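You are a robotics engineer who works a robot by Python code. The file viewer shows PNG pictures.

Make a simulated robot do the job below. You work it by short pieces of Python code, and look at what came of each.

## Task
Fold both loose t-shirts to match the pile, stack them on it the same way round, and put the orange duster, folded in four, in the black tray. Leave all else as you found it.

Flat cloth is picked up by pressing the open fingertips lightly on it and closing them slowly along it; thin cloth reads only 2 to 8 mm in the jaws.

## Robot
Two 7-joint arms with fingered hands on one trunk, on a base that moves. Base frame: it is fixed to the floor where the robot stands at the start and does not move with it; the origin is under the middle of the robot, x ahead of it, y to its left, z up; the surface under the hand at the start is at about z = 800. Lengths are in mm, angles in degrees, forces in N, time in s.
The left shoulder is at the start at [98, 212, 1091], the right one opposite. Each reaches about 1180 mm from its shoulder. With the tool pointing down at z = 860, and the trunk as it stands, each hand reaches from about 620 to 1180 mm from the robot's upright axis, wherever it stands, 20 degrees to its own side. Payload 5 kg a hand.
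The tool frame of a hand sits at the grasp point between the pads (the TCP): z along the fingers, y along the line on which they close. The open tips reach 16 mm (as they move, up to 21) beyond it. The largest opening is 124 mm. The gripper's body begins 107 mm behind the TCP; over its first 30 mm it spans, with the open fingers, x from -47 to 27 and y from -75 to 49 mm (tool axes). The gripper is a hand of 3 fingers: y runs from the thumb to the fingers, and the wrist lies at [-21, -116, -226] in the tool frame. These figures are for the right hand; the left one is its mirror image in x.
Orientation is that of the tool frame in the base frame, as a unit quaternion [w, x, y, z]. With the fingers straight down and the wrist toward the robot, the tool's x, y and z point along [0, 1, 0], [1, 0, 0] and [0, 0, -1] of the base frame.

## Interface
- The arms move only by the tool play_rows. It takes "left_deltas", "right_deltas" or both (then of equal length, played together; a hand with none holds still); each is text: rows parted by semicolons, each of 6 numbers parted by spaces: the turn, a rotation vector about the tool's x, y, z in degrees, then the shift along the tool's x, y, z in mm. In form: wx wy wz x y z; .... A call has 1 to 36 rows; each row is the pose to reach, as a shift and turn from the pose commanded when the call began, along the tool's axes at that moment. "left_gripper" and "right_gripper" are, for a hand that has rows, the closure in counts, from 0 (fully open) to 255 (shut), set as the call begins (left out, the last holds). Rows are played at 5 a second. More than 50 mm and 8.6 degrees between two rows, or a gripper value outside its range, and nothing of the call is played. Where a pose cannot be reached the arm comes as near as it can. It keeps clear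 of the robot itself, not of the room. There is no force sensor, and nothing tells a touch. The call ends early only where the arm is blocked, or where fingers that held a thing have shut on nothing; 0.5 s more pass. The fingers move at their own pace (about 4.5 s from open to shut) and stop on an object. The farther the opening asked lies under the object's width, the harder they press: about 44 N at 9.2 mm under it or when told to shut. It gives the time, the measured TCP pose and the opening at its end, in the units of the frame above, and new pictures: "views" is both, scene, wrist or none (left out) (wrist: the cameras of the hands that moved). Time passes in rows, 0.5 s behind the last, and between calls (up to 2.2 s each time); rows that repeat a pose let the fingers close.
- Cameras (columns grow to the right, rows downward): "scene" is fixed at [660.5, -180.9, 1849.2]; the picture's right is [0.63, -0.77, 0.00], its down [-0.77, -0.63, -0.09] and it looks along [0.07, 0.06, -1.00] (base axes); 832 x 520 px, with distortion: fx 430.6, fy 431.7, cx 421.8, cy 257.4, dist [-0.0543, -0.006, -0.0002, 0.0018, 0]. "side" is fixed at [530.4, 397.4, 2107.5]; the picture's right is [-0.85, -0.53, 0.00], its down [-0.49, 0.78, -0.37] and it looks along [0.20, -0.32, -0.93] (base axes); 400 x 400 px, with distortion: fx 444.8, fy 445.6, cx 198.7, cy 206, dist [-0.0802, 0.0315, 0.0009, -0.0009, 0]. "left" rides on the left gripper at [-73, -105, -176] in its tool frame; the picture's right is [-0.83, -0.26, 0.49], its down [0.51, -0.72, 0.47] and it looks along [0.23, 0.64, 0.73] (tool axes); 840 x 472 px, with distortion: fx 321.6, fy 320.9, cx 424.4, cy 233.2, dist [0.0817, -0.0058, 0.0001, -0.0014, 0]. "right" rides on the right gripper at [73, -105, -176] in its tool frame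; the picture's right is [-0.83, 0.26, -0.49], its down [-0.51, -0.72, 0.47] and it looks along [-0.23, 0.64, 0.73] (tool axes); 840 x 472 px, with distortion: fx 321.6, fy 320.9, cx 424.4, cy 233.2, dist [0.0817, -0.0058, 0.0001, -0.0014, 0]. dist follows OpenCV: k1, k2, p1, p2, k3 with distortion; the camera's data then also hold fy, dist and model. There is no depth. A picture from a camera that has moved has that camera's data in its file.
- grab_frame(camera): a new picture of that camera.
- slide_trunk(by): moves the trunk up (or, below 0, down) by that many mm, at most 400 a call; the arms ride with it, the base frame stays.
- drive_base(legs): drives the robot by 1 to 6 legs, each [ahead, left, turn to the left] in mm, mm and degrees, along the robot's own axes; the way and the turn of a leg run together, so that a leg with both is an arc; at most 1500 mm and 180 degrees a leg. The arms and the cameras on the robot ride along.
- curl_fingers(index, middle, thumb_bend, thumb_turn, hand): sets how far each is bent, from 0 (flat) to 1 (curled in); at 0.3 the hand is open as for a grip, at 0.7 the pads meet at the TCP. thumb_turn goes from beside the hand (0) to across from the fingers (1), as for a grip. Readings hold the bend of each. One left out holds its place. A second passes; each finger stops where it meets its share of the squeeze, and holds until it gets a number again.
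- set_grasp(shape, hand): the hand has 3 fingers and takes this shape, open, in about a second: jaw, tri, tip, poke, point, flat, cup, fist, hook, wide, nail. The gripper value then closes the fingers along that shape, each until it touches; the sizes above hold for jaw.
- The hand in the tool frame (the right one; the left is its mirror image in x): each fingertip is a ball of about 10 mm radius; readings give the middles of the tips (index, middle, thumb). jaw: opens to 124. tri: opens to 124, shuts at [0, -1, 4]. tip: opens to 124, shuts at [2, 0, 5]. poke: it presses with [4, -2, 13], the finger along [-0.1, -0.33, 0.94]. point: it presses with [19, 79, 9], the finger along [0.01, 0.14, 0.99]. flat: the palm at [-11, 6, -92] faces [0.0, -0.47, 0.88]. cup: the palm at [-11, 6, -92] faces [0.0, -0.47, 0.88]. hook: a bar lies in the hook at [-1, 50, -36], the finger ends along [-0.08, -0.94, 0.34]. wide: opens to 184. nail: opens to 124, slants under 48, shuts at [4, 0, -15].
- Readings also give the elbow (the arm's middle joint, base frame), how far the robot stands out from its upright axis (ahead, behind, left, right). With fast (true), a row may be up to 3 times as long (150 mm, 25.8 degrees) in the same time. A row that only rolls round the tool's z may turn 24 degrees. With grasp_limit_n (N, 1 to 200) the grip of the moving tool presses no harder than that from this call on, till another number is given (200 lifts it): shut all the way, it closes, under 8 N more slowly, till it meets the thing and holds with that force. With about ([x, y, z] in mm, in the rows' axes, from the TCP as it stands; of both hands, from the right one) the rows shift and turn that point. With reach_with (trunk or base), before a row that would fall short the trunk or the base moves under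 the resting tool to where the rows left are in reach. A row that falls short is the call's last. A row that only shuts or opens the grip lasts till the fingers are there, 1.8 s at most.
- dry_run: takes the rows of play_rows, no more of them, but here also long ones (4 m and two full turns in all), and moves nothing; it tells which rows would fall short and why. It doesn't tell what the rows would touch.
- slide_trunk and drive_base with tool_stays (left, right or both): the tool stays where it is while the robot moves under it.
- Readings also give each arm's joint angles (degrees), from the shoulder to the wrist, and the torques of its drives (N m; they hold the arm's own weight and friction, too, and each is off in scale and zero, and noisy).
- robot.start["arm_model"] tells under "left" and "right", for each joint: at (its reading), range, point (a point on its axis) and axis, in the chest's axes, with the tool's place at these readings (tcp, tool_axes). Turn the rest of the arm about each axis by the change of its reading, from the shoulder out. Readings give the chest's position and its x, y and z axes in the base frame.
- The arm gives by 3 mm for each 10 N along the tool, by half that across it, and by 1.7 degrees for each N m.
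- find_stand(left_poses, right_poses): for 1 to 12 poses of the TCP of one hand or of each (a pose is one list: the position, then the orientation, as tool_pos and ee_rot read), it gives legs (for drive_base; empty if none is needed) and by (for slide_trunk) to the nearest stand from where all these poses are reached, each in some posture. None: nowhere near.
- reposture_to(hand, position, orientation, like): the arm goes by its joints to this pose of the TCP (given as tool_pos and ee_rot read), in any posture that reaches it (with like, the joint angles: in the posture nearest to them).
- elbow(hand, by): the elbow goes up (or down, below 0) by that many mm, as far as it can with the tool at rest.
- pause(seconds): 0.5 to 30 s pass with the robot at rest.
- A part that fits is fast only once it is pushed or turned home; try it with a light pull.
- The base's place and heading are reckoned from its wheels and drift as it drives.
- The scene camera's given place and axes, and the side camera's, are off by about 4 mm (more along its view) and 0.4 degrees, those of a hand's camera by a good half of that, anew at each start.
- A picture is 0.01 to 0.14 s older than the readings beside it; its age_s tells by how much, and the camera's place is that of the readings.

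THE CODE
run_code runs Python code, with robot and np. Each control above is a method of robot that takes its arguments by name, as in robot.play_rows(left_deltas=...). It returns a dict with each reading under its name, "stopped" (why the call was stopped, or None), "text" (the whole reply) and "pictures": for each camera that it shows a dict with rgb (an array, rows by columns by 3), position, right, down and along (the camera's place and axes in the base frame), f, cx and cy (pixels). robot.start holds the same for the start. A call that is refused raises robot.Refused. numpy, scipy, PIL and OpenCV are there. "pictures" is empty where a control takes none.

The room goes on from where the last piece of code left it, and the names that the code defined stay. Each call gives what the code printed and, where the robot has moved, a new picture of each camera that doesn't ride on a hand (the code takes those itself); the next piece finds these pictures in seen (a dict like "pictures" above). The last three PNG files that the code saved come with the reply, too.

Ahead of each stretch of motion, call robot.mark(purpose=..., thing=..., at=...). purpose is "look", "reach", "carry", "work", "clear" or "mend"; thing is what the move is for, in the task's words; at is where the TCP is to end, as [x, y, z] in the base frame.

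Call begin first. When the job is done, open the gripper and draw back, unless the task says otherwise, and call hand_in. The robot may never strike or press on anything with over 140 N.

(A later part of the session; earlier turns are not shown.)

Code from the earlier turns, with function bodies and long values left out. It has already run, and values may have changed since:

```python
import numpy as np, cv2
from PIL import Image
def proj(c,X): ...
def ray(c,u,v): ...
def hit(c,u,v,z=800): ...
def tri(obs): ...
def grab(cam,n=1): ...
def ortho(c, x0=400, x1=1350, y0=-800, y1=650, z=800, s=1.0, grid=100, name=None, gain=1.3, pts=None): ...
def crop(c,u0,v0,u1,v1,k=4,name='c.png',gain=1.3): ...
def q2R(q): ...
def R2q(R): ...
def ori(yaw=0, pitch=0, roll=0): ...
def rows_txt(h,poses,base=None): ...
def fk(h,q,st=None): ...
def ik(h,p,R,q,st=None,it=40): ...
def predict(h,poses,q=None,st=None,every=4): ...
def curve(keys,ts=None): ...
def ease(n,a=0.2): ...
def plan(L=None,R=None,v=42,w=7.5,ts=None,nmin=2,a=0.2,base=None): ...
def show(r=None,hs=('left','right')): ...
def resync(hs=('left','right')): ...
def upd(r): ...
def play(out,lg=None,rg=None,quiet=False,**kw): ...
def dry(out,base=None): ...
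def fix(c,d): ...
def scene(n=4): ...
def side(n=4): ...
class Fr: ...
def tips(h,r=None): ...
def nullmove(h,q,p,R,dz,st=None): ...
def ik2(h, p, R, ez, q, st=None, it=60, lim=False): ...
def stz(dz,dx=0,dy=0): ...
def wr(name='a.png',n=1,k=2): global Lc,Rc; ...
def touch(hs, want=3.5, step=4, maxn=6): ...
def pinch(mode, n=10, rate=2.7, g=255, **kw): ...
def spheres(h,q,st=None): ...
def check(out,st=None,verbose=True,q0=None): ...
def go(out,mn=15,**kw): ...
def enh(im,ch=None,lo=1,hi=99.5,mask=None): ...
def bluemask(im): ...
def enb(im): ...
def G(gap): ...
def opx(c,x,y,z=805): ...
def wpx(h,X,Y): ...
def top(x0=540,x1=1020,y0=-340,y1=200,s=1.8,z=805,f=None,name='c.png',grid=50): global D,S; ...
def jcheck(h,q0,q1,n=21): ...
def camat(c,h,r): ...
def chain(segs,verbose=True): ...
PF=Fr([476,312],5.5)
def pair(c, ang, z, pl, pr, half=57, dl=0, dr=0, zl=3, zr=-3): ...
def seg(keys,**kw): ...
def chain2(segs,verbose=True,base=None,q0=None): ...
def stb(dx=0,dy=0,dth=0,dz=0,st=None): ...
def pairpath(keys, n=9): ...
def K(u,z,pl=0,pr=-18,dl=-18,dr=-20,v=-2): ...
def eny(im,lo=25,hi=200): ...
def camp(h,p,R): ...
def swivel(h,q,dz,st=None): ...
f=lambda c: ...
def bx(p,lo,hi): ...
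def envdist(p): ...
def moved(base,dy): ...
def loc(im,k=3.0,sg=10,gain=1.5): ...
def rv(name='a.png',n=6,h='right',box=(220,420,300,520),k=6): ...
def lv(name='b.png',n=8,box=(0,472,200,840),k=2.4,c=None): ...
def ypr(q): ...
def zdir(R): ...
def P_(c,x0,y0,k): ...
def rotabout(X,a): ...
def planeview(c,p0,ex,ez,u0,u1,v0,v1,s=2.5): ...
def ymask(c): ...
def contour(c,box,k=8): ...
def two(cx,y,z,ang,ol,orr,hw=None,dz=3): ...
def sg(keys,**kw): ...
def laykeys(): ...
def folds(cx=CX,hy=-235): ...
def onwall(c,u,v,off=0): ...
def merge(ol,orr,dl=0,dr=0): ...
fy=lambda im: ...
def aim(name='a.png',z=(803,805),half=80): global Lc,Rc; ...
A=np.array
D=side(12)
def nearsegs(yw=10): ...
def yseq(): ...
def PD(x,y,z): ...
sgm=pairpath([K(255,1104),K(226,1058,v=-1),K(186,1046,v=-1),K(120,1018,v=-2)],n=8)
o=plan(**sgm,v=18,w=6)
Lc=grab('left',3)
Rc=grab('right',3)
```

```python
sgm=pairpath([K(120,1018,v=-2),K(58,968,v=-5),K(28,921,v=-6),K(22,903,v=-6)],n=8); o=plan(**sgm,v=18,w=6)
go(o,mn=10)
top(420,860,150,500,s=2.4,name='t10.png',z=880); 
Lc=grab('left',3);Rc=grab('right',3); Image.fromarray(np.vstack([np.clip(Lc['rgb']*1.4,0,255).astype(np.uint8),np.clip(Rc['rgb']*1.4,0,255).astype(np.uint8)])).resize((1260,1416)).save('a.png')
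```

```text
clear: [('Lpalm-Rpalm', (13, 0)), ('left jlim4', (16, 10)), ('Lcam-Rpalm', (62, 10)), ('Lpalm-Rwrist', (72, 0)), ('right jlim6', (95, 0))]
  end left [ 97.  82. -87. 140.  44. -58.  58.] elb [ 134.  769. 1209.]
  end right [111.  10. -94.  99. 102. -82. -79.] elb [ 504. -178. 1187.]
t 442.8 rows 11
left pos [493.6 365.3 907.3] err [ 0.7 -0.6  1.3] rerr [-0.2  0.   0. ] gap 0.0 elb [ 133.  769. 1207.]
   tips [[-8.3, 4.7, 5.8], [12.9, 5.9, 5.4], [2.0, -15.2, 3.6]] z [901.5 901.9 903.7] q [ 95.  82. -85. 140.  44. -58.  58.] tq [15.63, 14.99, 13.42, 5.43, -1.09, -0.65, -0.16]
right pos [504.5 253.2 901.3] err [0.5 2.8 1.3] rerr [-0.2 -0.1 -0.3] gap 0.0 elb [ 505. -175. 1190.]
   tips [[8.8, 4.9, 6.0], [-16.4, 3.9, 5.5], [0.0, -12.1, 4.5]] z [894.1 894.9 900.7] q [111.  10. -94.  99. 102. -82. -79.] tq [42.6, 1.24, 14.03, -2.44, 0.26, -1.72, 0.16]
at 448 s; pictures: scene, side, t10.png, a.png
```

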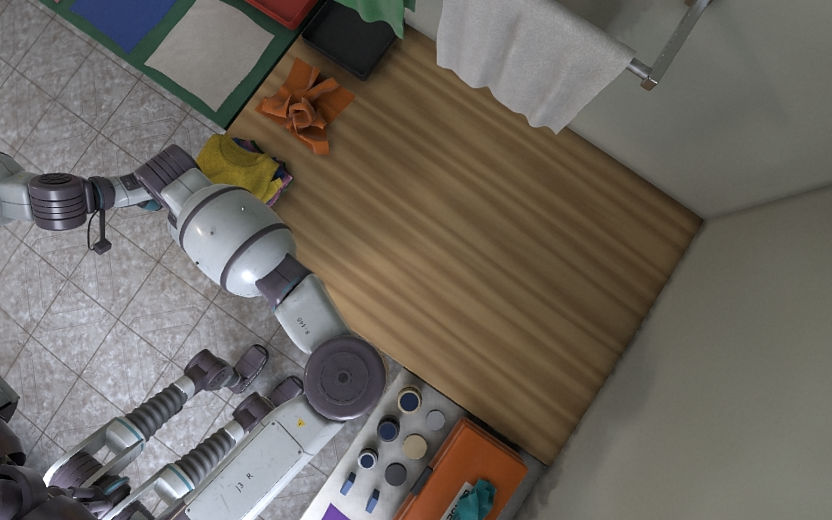

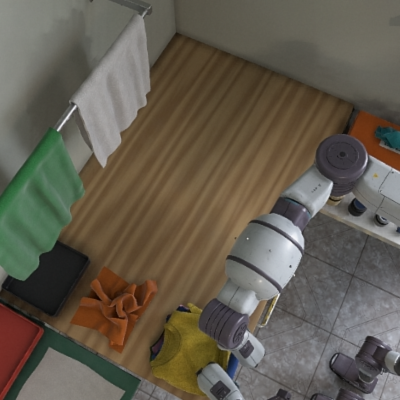

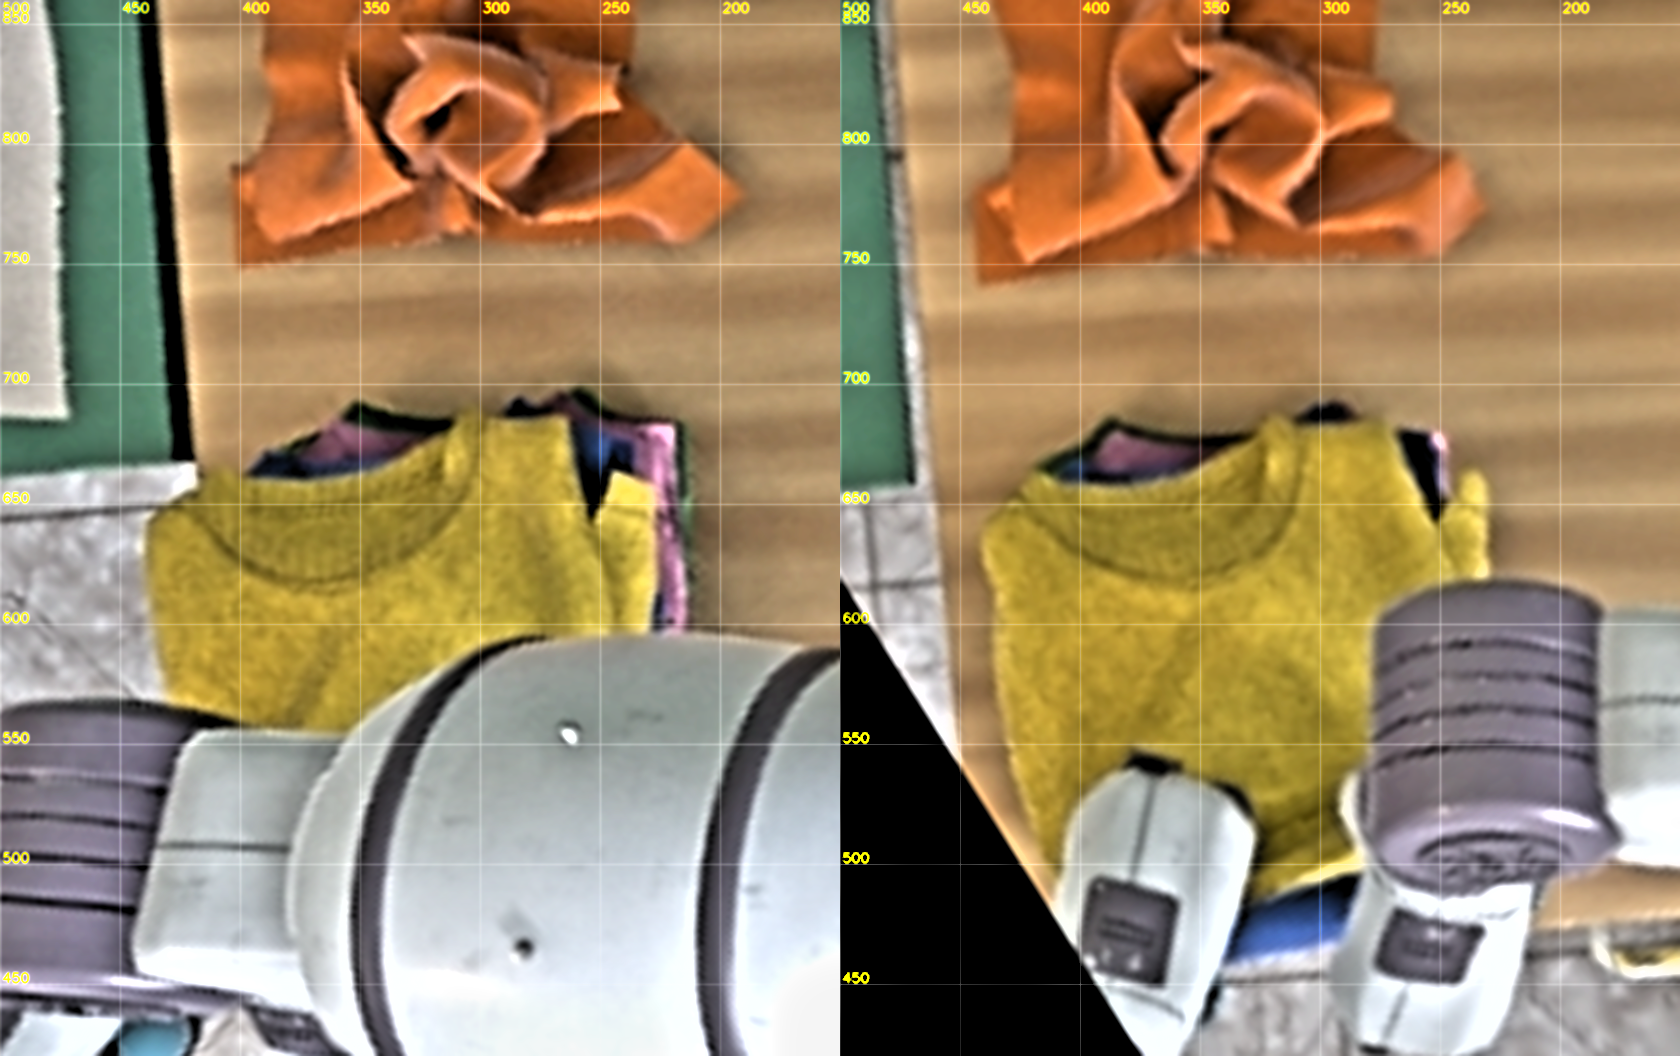

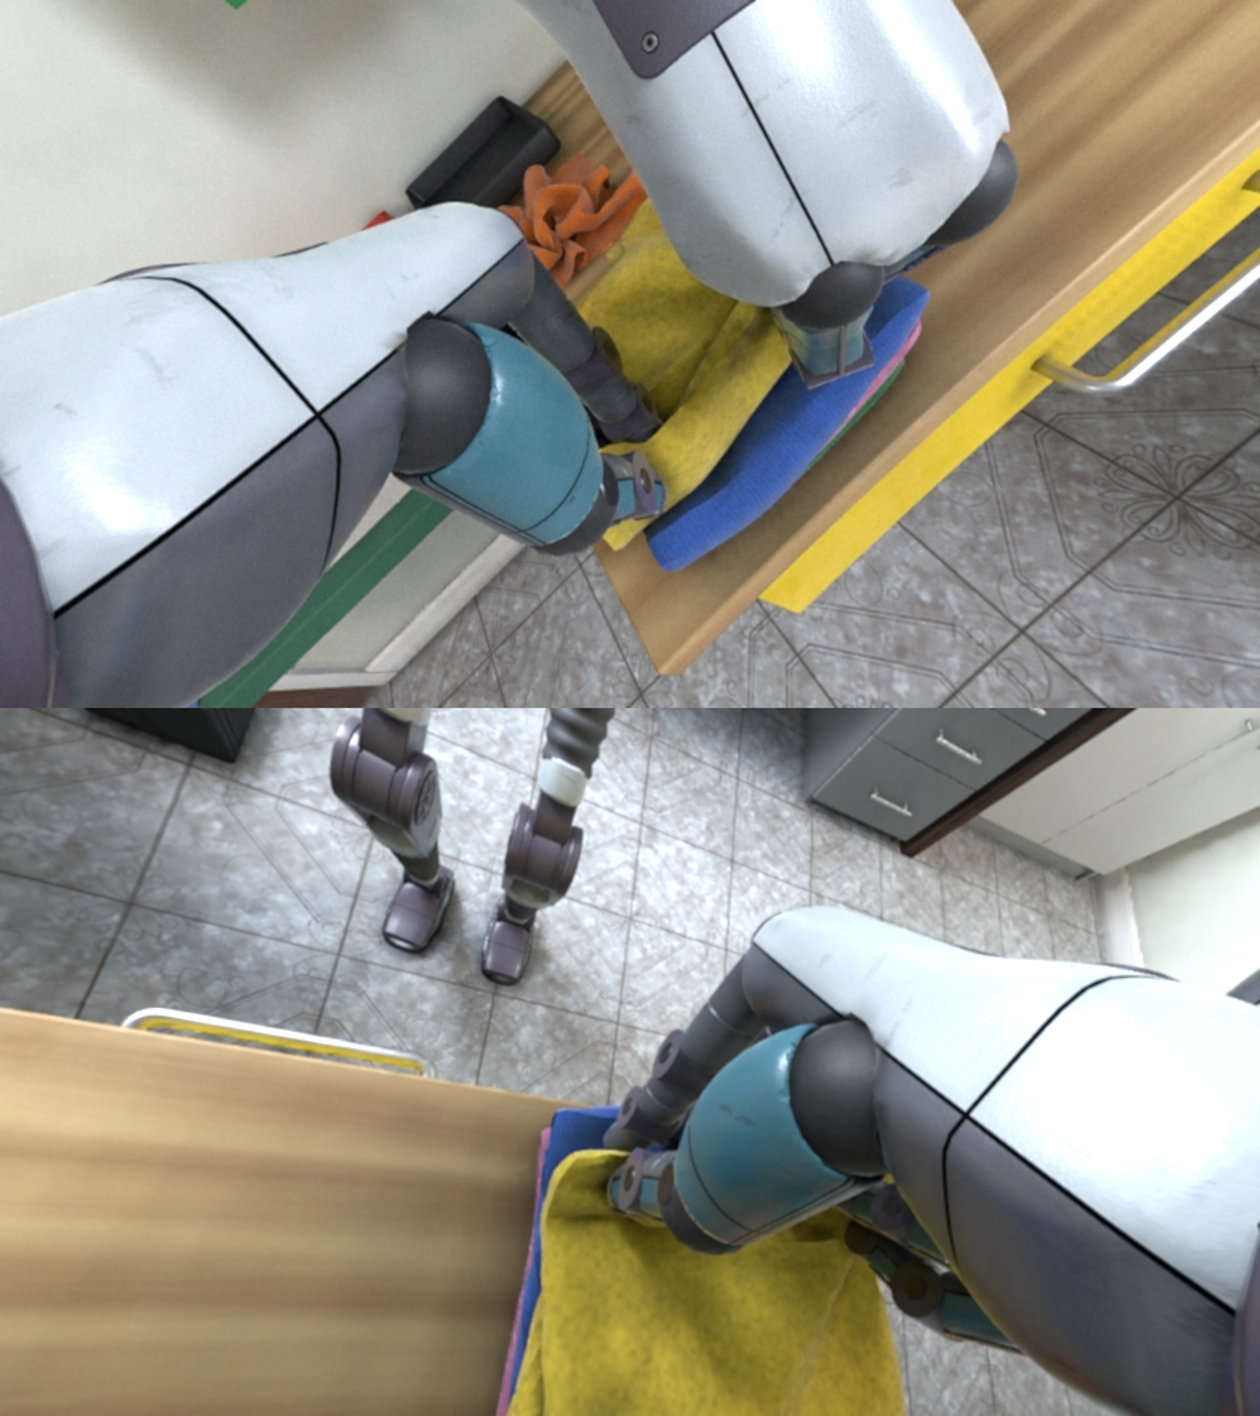

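```python
robot.mark(purpose='clear',thing='yellow t-shirt',at=[*PF(12,-6,0)[:2],965])
us=[21,20,18,16,14,12,10,9,9,10,12,15]; zs=[901,900,899,899,899,899,900,904,914,930,948,962]
ps=[pair(PF(u,-6,0)[:2],95.5,z,0,-18,half=58,dl=-18,dr=-20) for u,z in zip(us,zs)]
o={'left':[p[0] for p in ps],'right':[p[1] for p in ps]}
go(o,mn=8,lg=G(30),rg=G(30))
top(420,860,150,500,s=2.4,name='t11.png',z=880); 
Lc=grab('left',3);Rc=grab('right',3); Image.fromarray(np.vstack([np.clip(Lc['rgb']*1.4,0,255).astype(np.uint8),np.clip(Rc['rgb']*1.4,0,255).astype(np.uint8)])).resize((1260,1416)).save('a.png')
```

```text
clear: [('left jlim4', (5, 10)), ('Lpalm-Rpalm', (13, 0)), ('Lcam-Rpalm', (62, 11)), ('Lpalm-Rwrist', (72, 0)), ('right palm-pile', (97, 5))]
  end left [100.  84. -81. 143.  53. -63.  55.] elb [ 123.  772. 1222.]
  end right [115.  11. -91. 101. 106. -84. -77.] elb [ 507. -181. 1221.]
Traceback (most recent call last):
  File "code169", line 5, in <module>
    go(o,mn=8,lg=G(30),rg=G(30))
    ~~^^^^^^^^^^^^^^^^^^^^^^^^^^
  File "code19", line 40, in go
    if m<mn: raise RuntimeError('not played: clearance %d'%m)
             ^^^^^^^^^^^^^^^^^^^^^^^^^^^^^^^^^^^^^^^^^^^^^^^^
RuntimeError: not played: clearance 5
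at 448 s; pictures: none, as the robot has not moved
```

```python
pls=[-1,-2,-3,-4,-5,-6,-7,-8,-9,-10,-10,-10]
ps=[pair(PF(u,-6,0)[:2],95.5,z,p,-18,half=58,dl=-18,dr=-20) for u,z,p in zip(us,zs,pls)]
o={'left':[p[0] for p in ps],'right':[p[1] for p in ps]}
go(o,mn=8,lg=G(30),rg=G(30))
top(420,860,150,500,s=2.4,name='t11.png',z=880); 
Lc=grab('left',3);Rc=grab('right',3); Image.fromarray(np.vstack([np.clip(Lc['rgb']*1.4,0,255).astype(np.uint8),np.clip(Rc['rgb']*1.4,0,255).astype(np.uint8)])).resize((1260,1416)).save('a.png')
```

```text
clear: [('Lpalm-Rpalm', (10, 7)), ('left jlim4', (17, 0)), ('Lcam-Rpalm', (45, 11)), ('Lpalm-Rwrist', (60, 11)), ('Lwrist-Rwrist', (64, 9))]
  end left [103.  79. -80. 138.  65. -71.  50.] elb [ 161.  763. 1217.]
  end right [115.  11. -91. 101. 106. -84. -77.] elb [ 507. -181. 1221.]
t 451.1 rows 12
left pos [486.  365.6 965.9] err [0.1 0.4 0.9] rerr [-0.2  0.1  0.3] gap 26.9 elb [ 160.  763. 1222.]
   tips [[-7.8, 24.4, 4.8], [16.3, 24.3, 4.4], [0.0, -25.3, 4.4]] z [957.  957.4 965.9] q [105.  79. -83. 138.  64. -70.  50.] tq [18.39, 7.89, 15.22, 4.63, -0.87, 0.57, 0.11]
right pos [498.4 250.1 959.5] err [1.3 0.4 0.5] rerr [-0.2 -0.1 -0. ] gap 29.7 elb [ 506. -181. 1219.]
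   tips [[8.2, 24.0, 5.0], [-15.6, 25.3, 5.3], [-0.2, -26.0, 3.8]] z [947.4 946.7 963.8] q [114.  11. -91. 101. 106. -84. -77.] tq [42.33, -2.28, 15.44, -1.82, 0.87, -0.34, 0.08]
at 452 s; pictures: scene, side, t11.png, a.png
```

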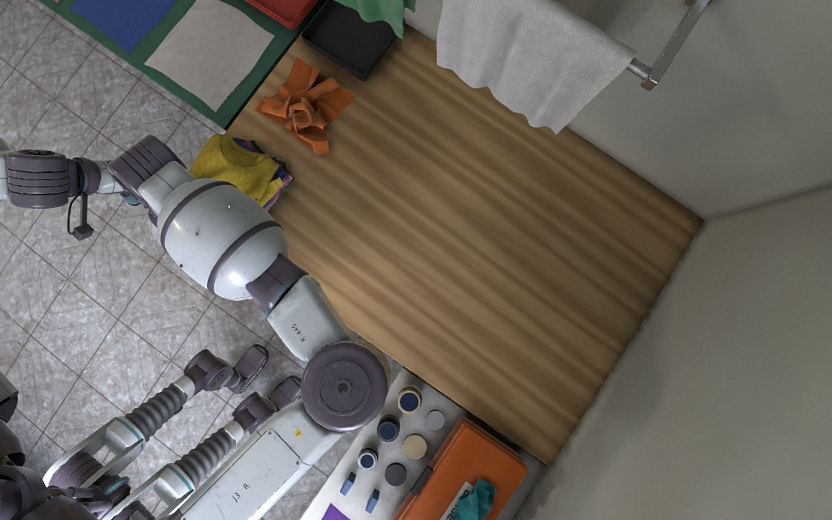

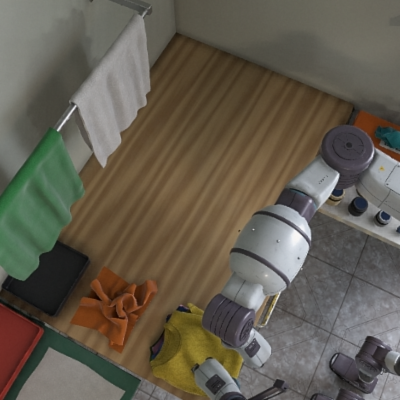

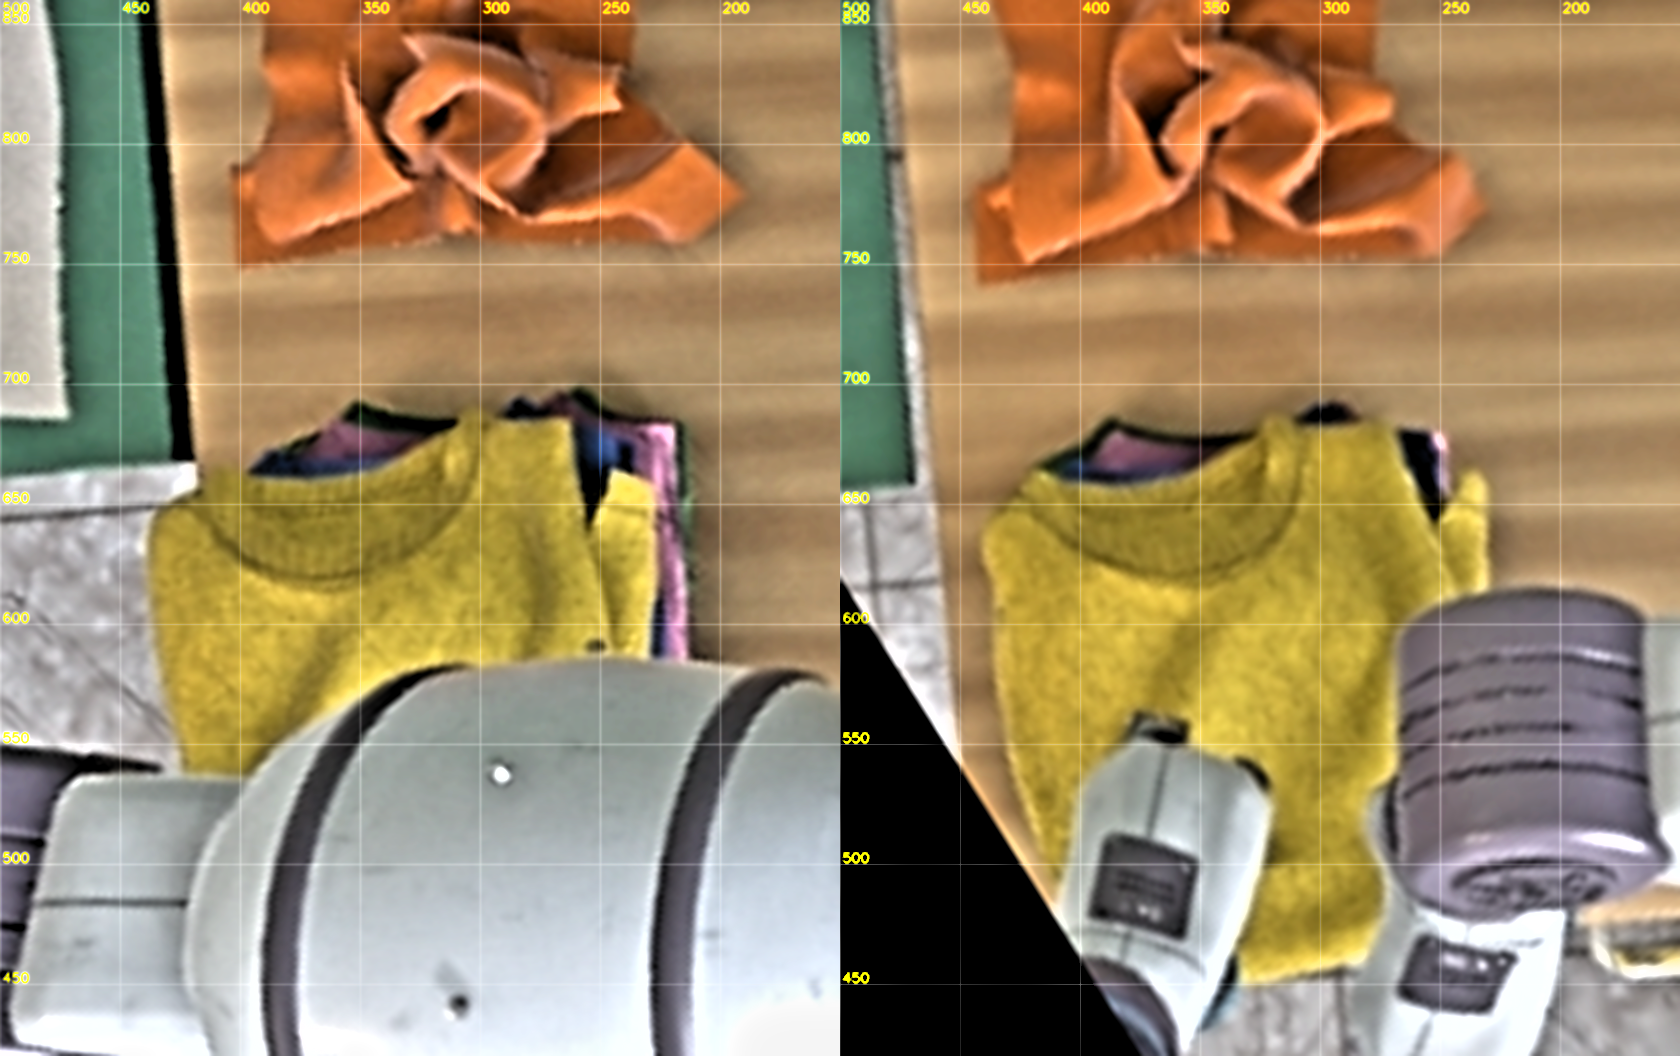

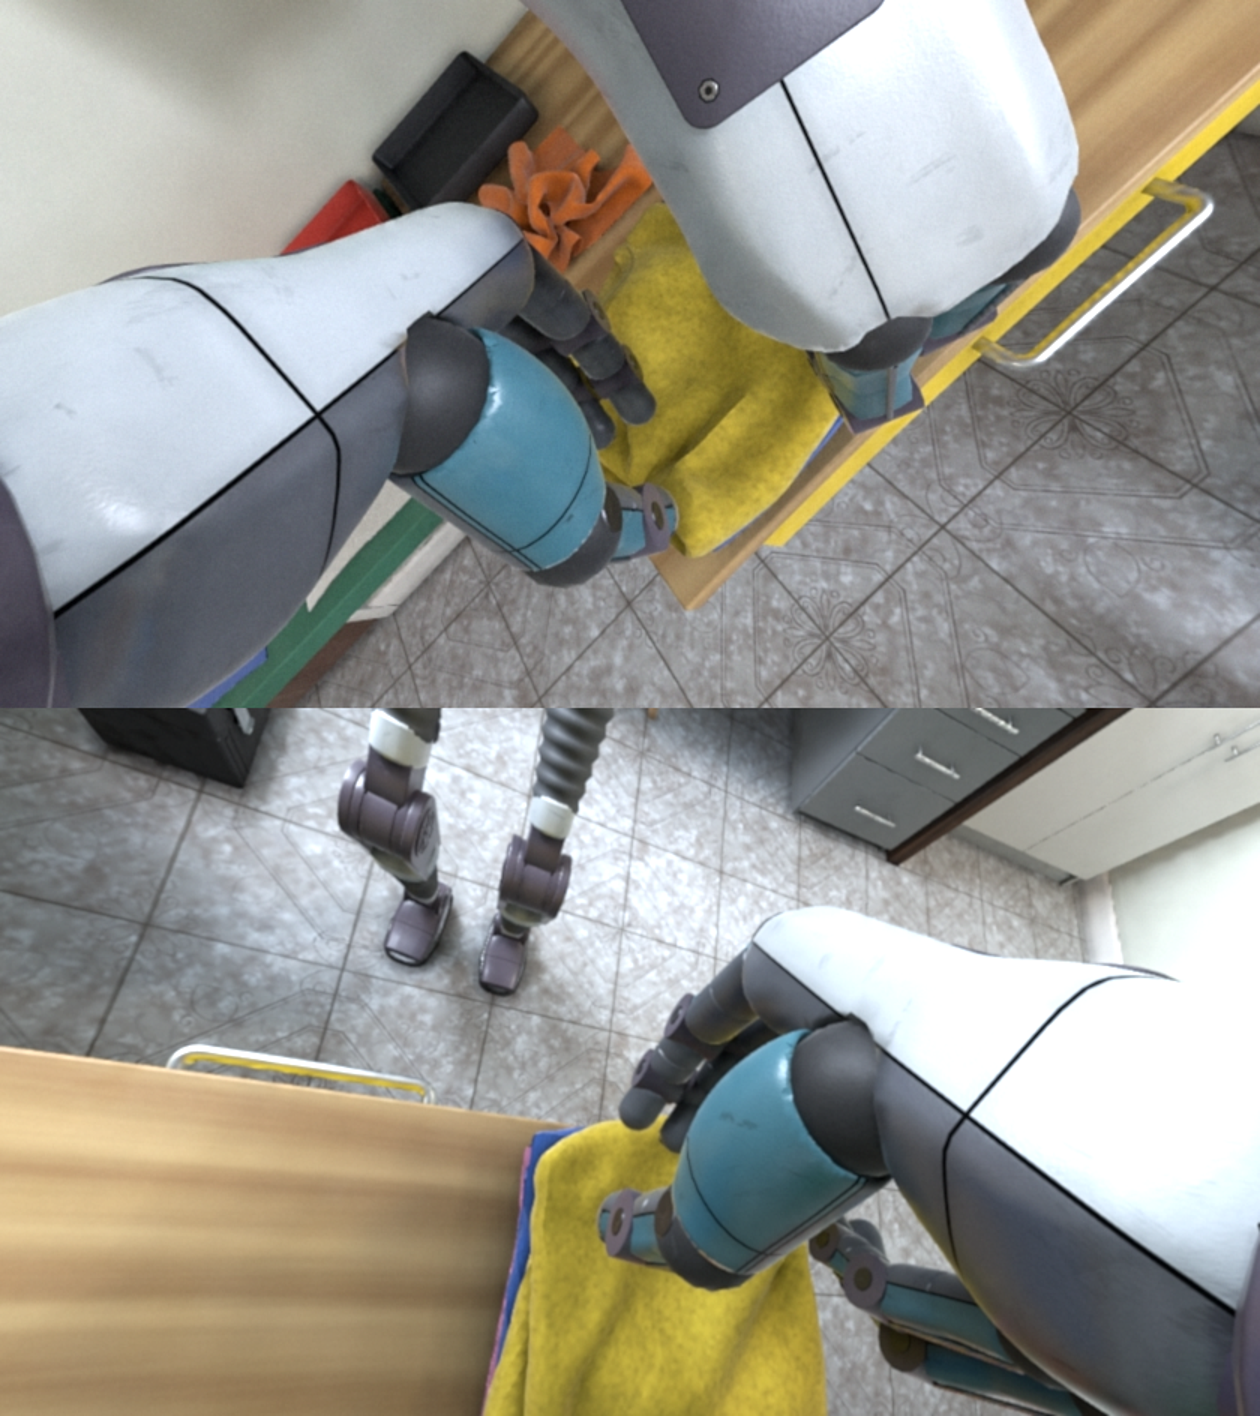

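```python
S=scene();D=side()
Image.fromarray(np.hstack([loc(ortho(c,720,1220,180,520,z=803,s=2.6,grid=50,gain=1),1.0,25,1.3) for c in (S,D)])).save('d1.png')
Image.fromarray(loc(cv2.resize(S['rgb'][0:260,150:440],None,fx=5.5,fy=5.5,interpolation=cv2.INTER_CUBIC),1.0,25,1.3)).save('d2.png')
Image.fromarray(loc(cv2.resize(D['rgb'][220:400,0:260],None,fx=6.5,fy=6.5,interpolation=cv2.INTER_CUBIC),1.0,25,1.3)).save('d3.png')
```

```text
at 452 s; pictures: d1.png, d2.png, d3.png
```

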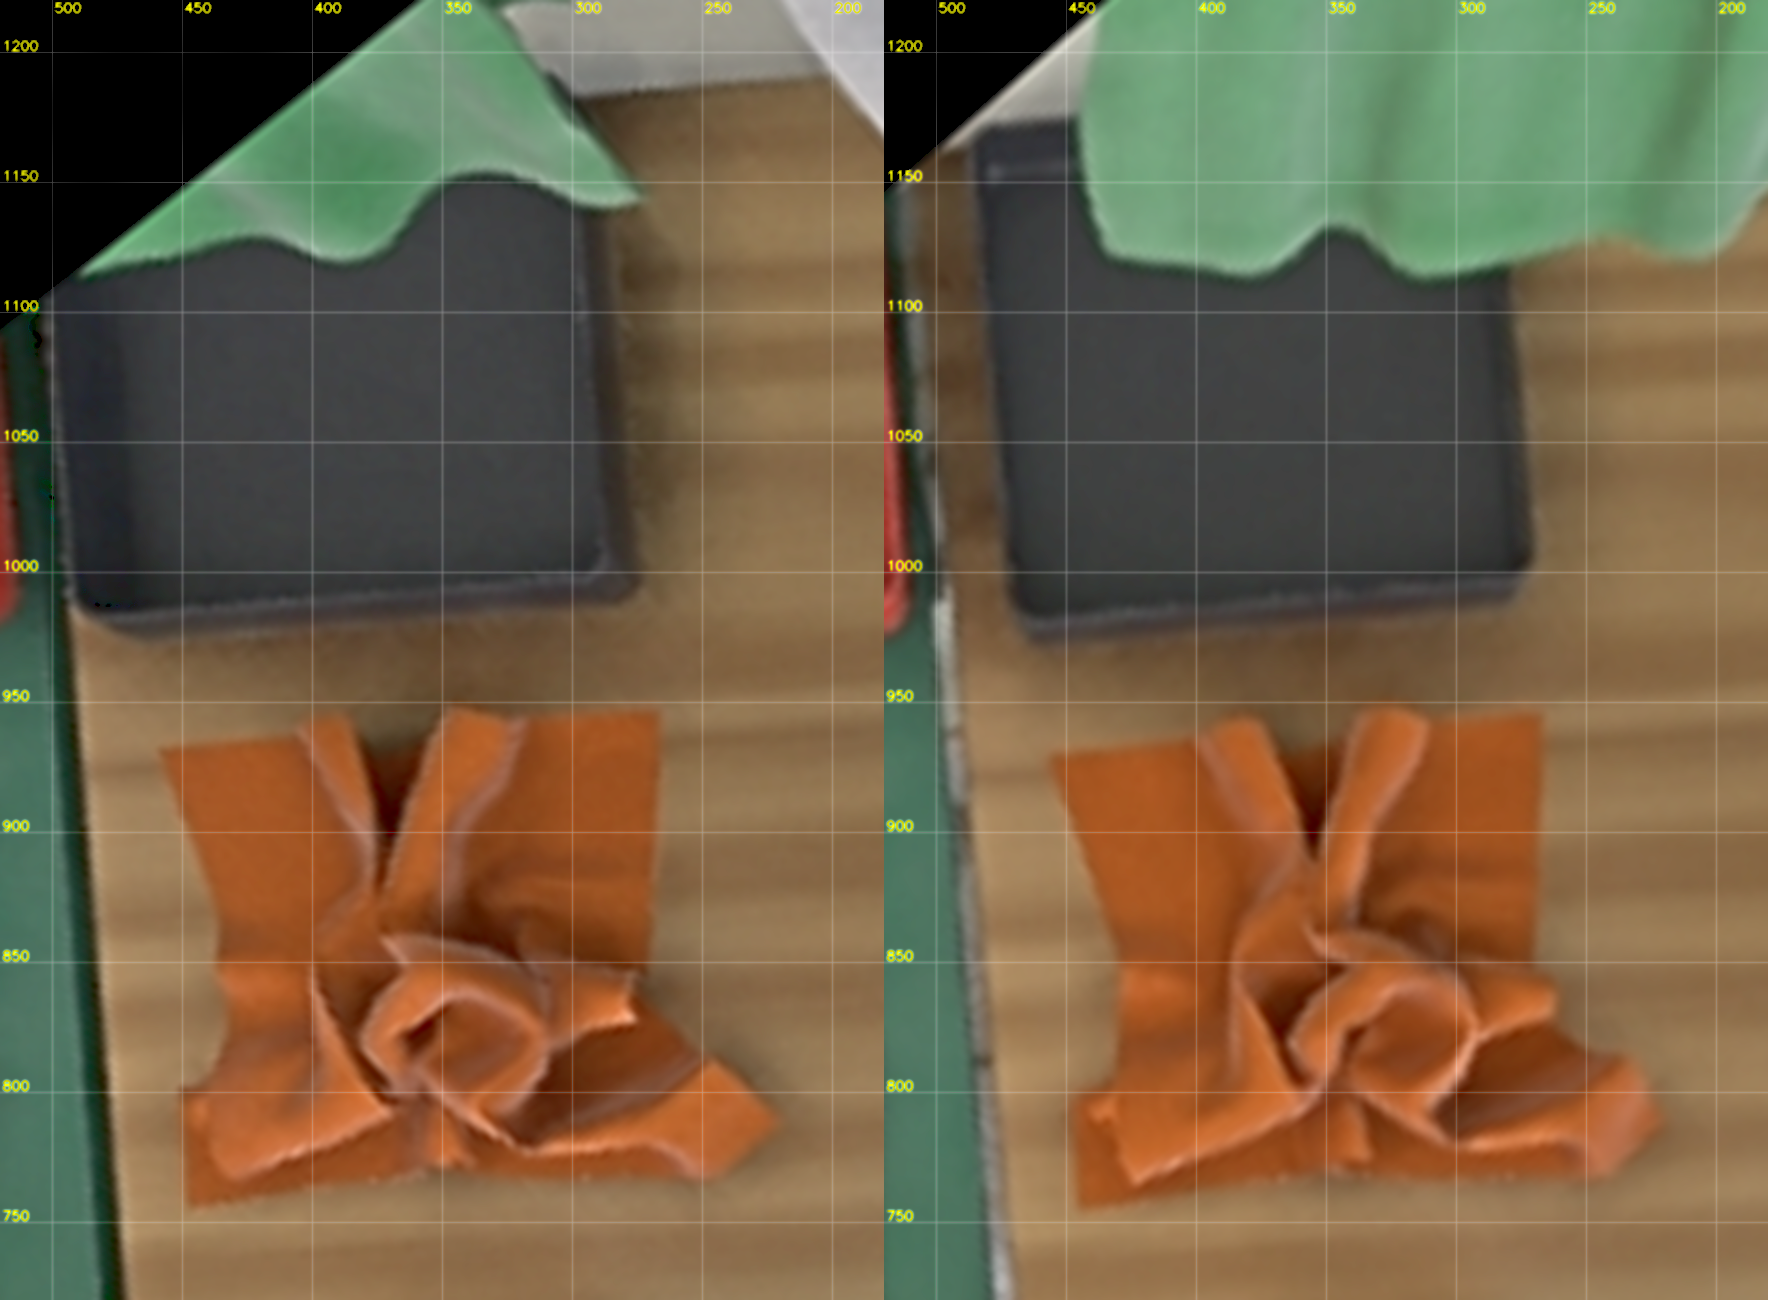

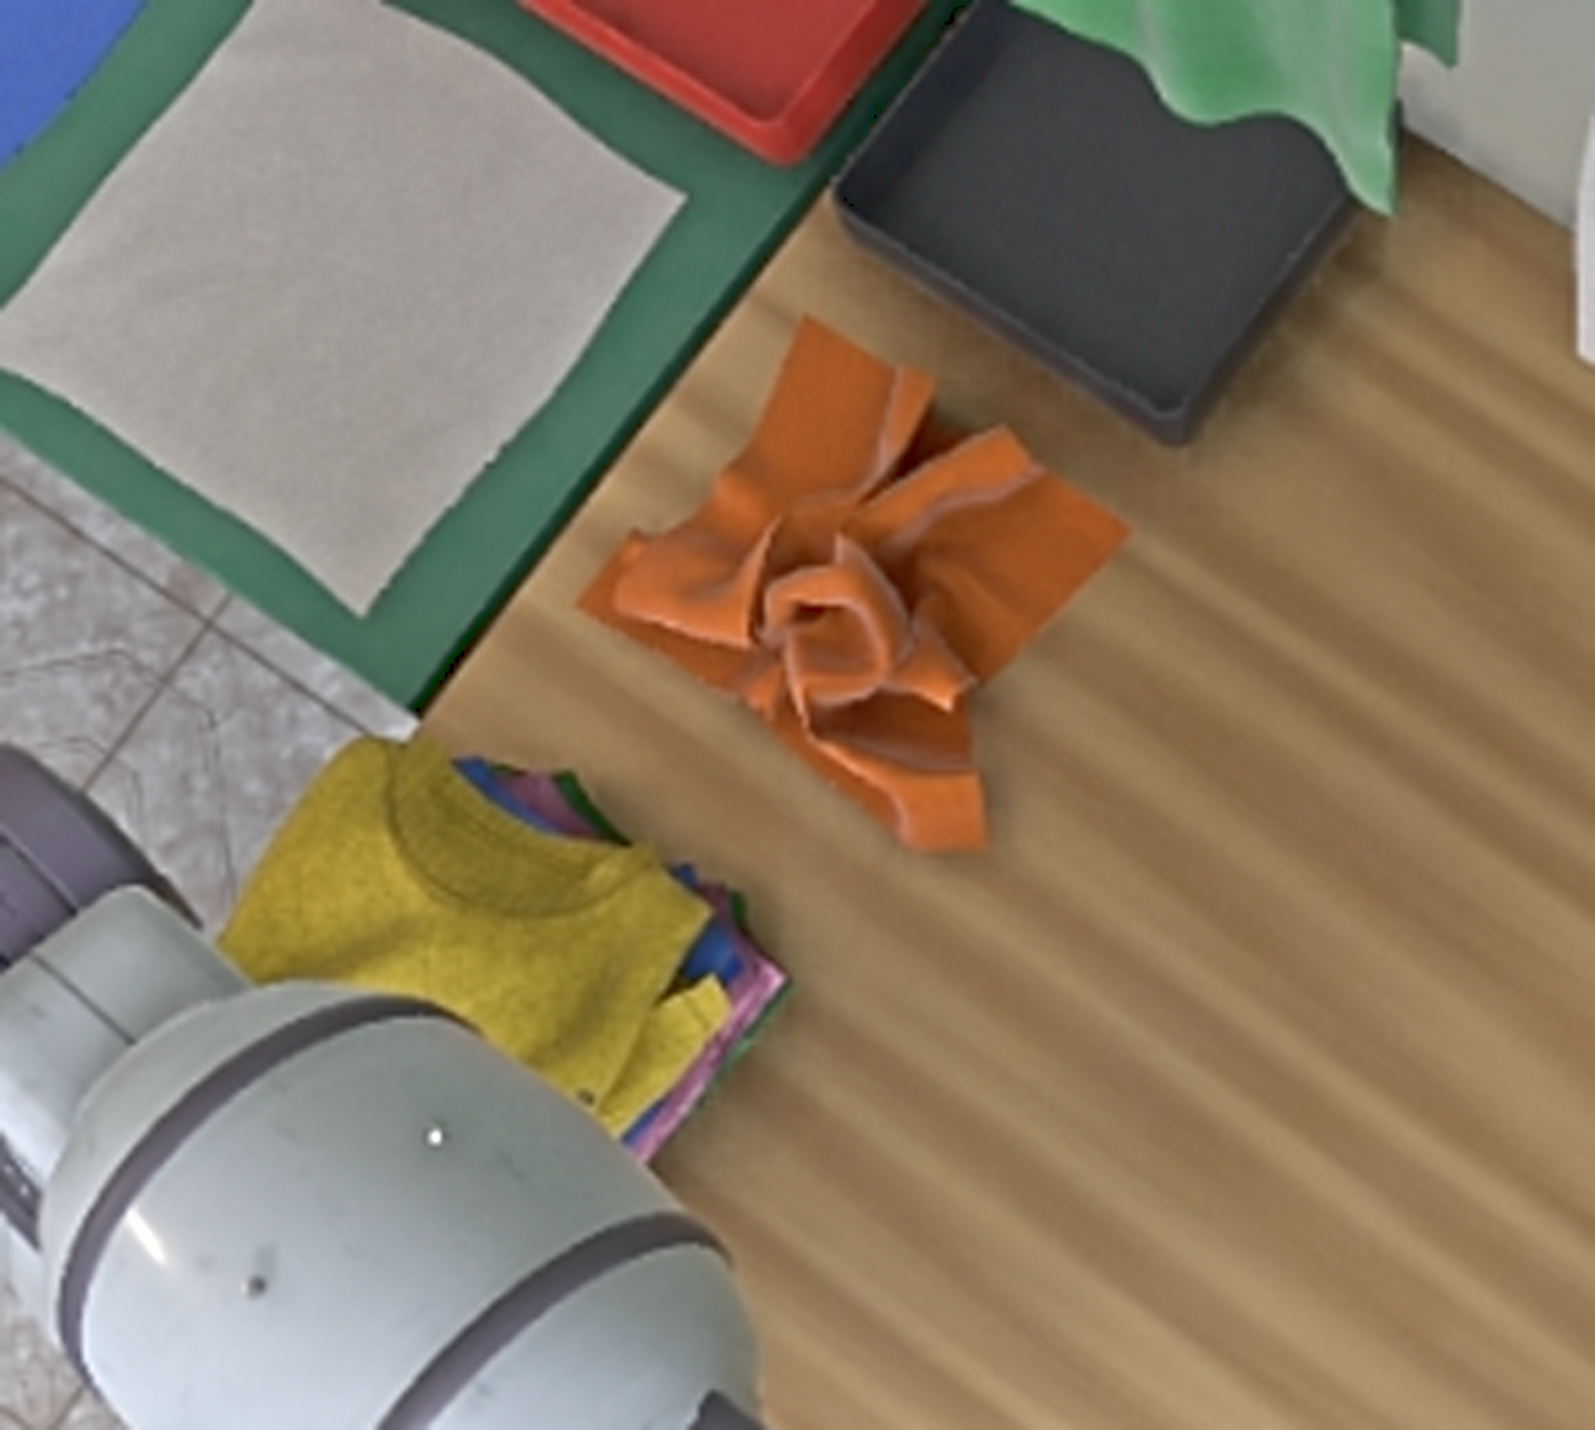

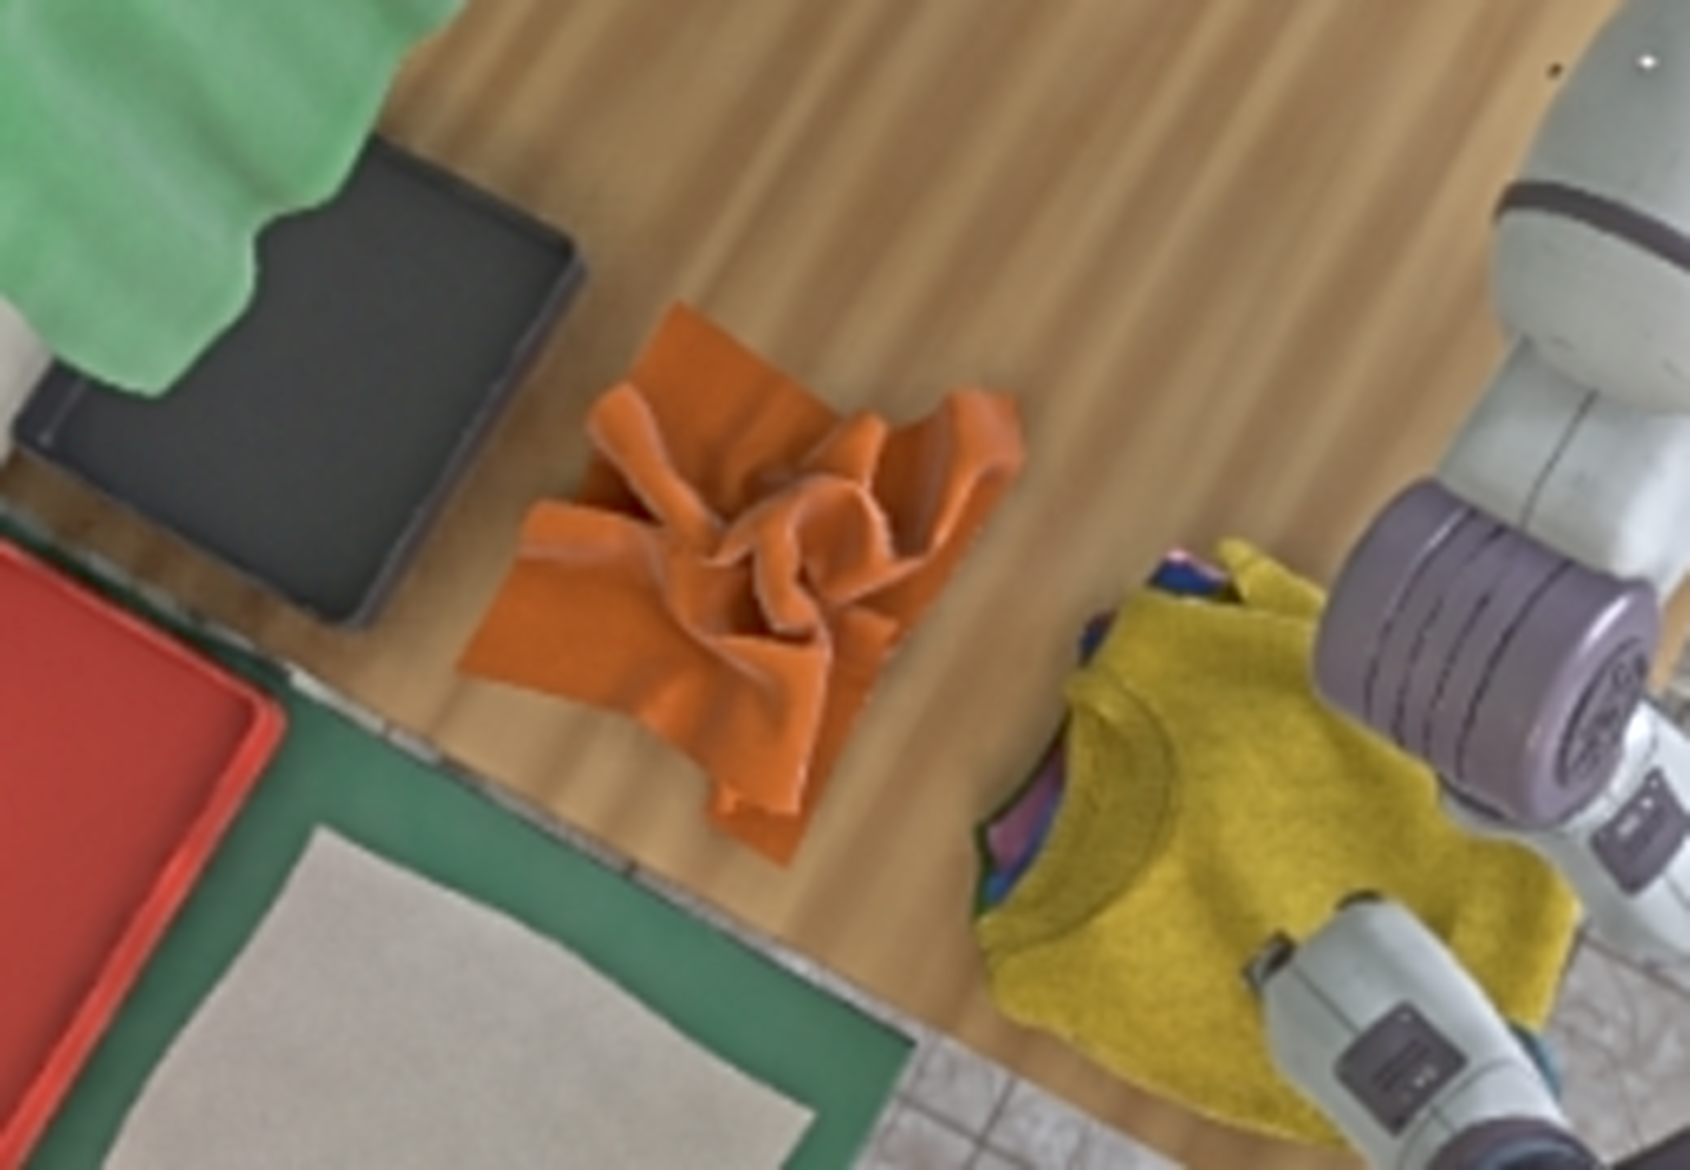

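```python
s_=P_(S,150,0,5.5); d_=P_(D,0,220,6.5)
def uv(X): 
    d=X[:2]-A([476,312]); a=np.radians(5.5); return np.round([d@[np.cos(a),np.sin(a)],d@[-np.sin(a),np.cos(a)]])
for n,a,b in [('y shoulder R',(712,908),(1150,590)),('y neck R',(648,848),(1066,686)),('y neck L',(435,742),(978,945)),('y shoulder L',(345,748),(1003,1012)),('hem corner',(715,977),(1226,541)),('blue neck R',(685,866),(1082,640)),('green neck L',(570,772),(977,825)),('pink sh R',(785,970),(1172,550)),
   ('dust FR',(1132,530),(678,302)),('dust FL',(808,315),(457,668)),('dust NL',(577,605),(790,868)),('tray NR rim',(1172,415),(575,250)),('tray NL rim',(838,190),(345,615))]:
    X,e=tri([s_(*a),d_(*b)]); print(n,X.round(),np.round(e,1),uv(X))
```

```text
y shoulder R [683. 268. 869.] [3.6 3.6] [201. -64.]
y neck R [689. 318. 850.] [0.2 0.2] [213. -14.]
y neck L [663. 426. 850.] [1.7 1.7] [197.  95.]
y shoulder L [637. 441. 874.] [1. 1.] [173. 113.]
hem corner [662. 236. 894.] [2. 2.] [178. -93.]
blue neck R [694. 299. 852.] [0.4 0.4] [215. -34.]
green neck L [694. 386. 819.] [0.4 0.4] [224.  52.]
pink sh R [686. 243. 828.] [0.6 0.6] [202. -88.]
dust FR [946. 267. 800.] [1.1 1.1] [464. -90.]
dust FL [930. 455. 805.] [1.9 1.9] [465.  99.]
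dust NL [754. 444. 806.] [1.7 1.7] [290. 105.]
tray NR rim [991. 276. 830.] [1.2 1.2] [510. -85.]
tray NL rim [974. 462. 843.] [2.5 2.5] [510. 102.]
at 452 s; pictures: none, as the robot has not moved
```

```python
PILE_Z=898
oR=plan(R=[(A([560,190,985.]),ori(145,-14)),(A([660,130,985.]),ori(105,-4)),(A([720,130,965.]),ori(70,0))],v=36)
oL=plan(L=[(A([520,420,975.]),ori(-35,0)),(A([590,465,950.]),ori(-72,24)),(PF(155,128,915),ori(-84.5,35))],v=30)
o=merge(oL,oR,dl=1); print(len(o['left']),check(o)); print(PF(155,128,915))
```

```text
clear: [('left jlim5', (13, 14)), ('Lpalm-Rpalm', (16, 0)), ('left jlim4', (24, 0)), ('Lcam-Rpalm', (51, 0)), ('Lpalm-Rwrist', (74, 0))]
  end left [  90.   72.  -81.   85.  161.  -67. -102.] elb [ 201.  745. 1168.]
  end right [113.  32. -91.  93.  94. -51. -12.] elb [ 451. -352. 1213.]
16 13
[618.01815442 454.26680503 915.        ]
at 452 s; pictures: none, as the robot has not moved
```

```python
for yw,pt,rl in [(-75,30,0),(-70,28,0),(-80,25,0),(-80,30,10),(-80,30,-10)]:
    oL=plan(L=[(A([520,420,975.]),ori(-35,0)),(A([590,462,950.]),ori(yw+10,pt-10,rl*.7)),(PF(155,124,915),ori(yw,pt,rl))],v=30)
    o=merge(oL,oR,dl=1); print(yw,pt,rl,len(o['left']),check(o))
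```

```text
clear: [('Lpalm-Rpalm', (16, 0)), ('left jlim4', (24, 0)), ('left jlim5', (29, 13)), ('Lcam-Rpalm', (51, 0)), ('Lpalm-Rwrist', (74, 0))]
  end left [ 92.  77. -83.  93. 157. -54. -95.] elb [ 172.  757. 1185.]
  end right [113.  32. -91.  93.  94. -51. -12.] elb [ 451. -352. 1213.]
-75 30 0 16 16
clear: [('Lpalm-Rpalm', (16, 0)), ('left jlim4', (24, 0)), ('left jlim5', (39, 12)), ('Lcam-Rpalm', (51, 0)), ('Lpalm-Rwrist', (74, 0))]
  end left [ 92.  78. -83.  97. 154. -47. -90.] elb [ 159.  761. 1192.]
  end right [113.  32. -91.  93.  94. -51. -12.] elb [ 451. -352. 1213.]
-70 28 0 16 16
clear: [('Lpalm-Rpalm', (16, 0)), ('left jlim4', (24, 0)), ('Lcam-Rpalm', (51, 0)), ('left jlim5', (60, 13)), ('Lpalm-Rwrist', (74, 0))]
  end left [ 94.  75. -82.  92. 149. -59. -90.] elb [ 188.  751. 1184.]
  end right [113.  32. -91.  93.  94. -51. -12.] elb [ 451. -352. 1213.]
-80 25 0 16 16
clear: [('Lpalm-Rpalm', (16, 0)), ('left jlim5', (23, 13)), ('left jlim4', (24, 0)), ('Lcam-Rpalm', (51, 0)), ('Lpalm-Rwrist', (74, 0))]
  end left [  91.   79.  -83.   97.  158.  -49. -104.] elb [ 156.  762. 1191.]
  end right [113.  32. -91.  93.  94. -51. -12.] elb [ 451. -352. 1213.]
-80 30 10 16 16
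clear: [('Lpalm-Rpalm', (16, 0)), ('left jlim4', (24, 0)), ('left jlim5', (37, 15)), ('Lcam-Rpalm', (51, 0)), ('Lpalm-Rwrist', (74, 0))]
  end left [ 93.  70. -82.  83. 155. -70. -90.] elb [ 221.  736. 1167.]
  end right [113.  32. -91.  93.  94. -51. -12.] elb [ 451. -352. 1213.]
-80 30 -10 16 16
at 452 s; pictures: none, as the robot has not moved
```

```python
robot.mark(purpose='reach',thing='yellow t-shirt',at=[*PF(155,100,0)[:2],885])
oL=plan(L=[(A([520,420,975.]),ori(-35,0)),(A([590,460,952.]),ori(-70,15)),(PF(155,118,922),ori(-80,25))],v=30)
o=merge(oL,oR,dl=1); go(o,mn=12,lg=G(38))
top(420,860,150,500,s=2.4,name='t12.png',z=880); 
Lc=grab('left',4);Rc=grab('right',4); Image.fromarray(np.vstack([loc(cv2.resize(c['rgb'],None,fx=2,fy=2,interpolation=cv2.INTER_CUBIC),1,20,1.3) for c in (Lc,Rc)])).save('a.png')
```

```text
clear: [('Lpalm-Rpalm', (16, 0)), ('left jlim4', (24, 0)), ('Lcam-Rpalm', (51, 0)), ('left jlim5', (62, 15)), ('Lpalm-Rwrist', (74, 0))]
  end left [ 94.  75. -82.  93. 149. -58. -89.] elb [ 189.  751. 1185.]
  end right [113.  32. -91.  93.  94. -51. -12.] elb [ 451. -352. 1213.]
t 455.7 rows 16
left pos [619.1 444.8 922.5] err [0.1 0.5 0.5] rerr [-0.1  0.2  0.1] gap 36.4 elb [ 188.  752. 1184.]
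   tips [[-7.2, 27.8, 5.3], [15.9, 29.0, 5.7], [0.0, -30.0, 2.5]] z [929.5 929.7 907.5] q [ 94.  75. -82.  93. 148. -58. -89.] tq [25.81, 15.71, 17.88, 4.64, 1.37, -0.04, 0.25]
right pos [720.9 131.5 965.2] err [0.9 1.5 0.2] rerr [ 0.1  0.1 -0.1] gap 29.7 elb [ 453. -350. 1215.]
   tips [[8.2, 24.0, 5.0], [-16.2, 24.4, 4.1], [-0.2, -26.0, 3.8]] z [960.2 961.  961.5] q [113.  32. -91.  93.  94. -51. -13.] tq [45.34, -1.83, 16.63, -2.14, 0.61, 0.86, 0.04]
at 456 s; pictures: scene, side, t12.png, a.png
```

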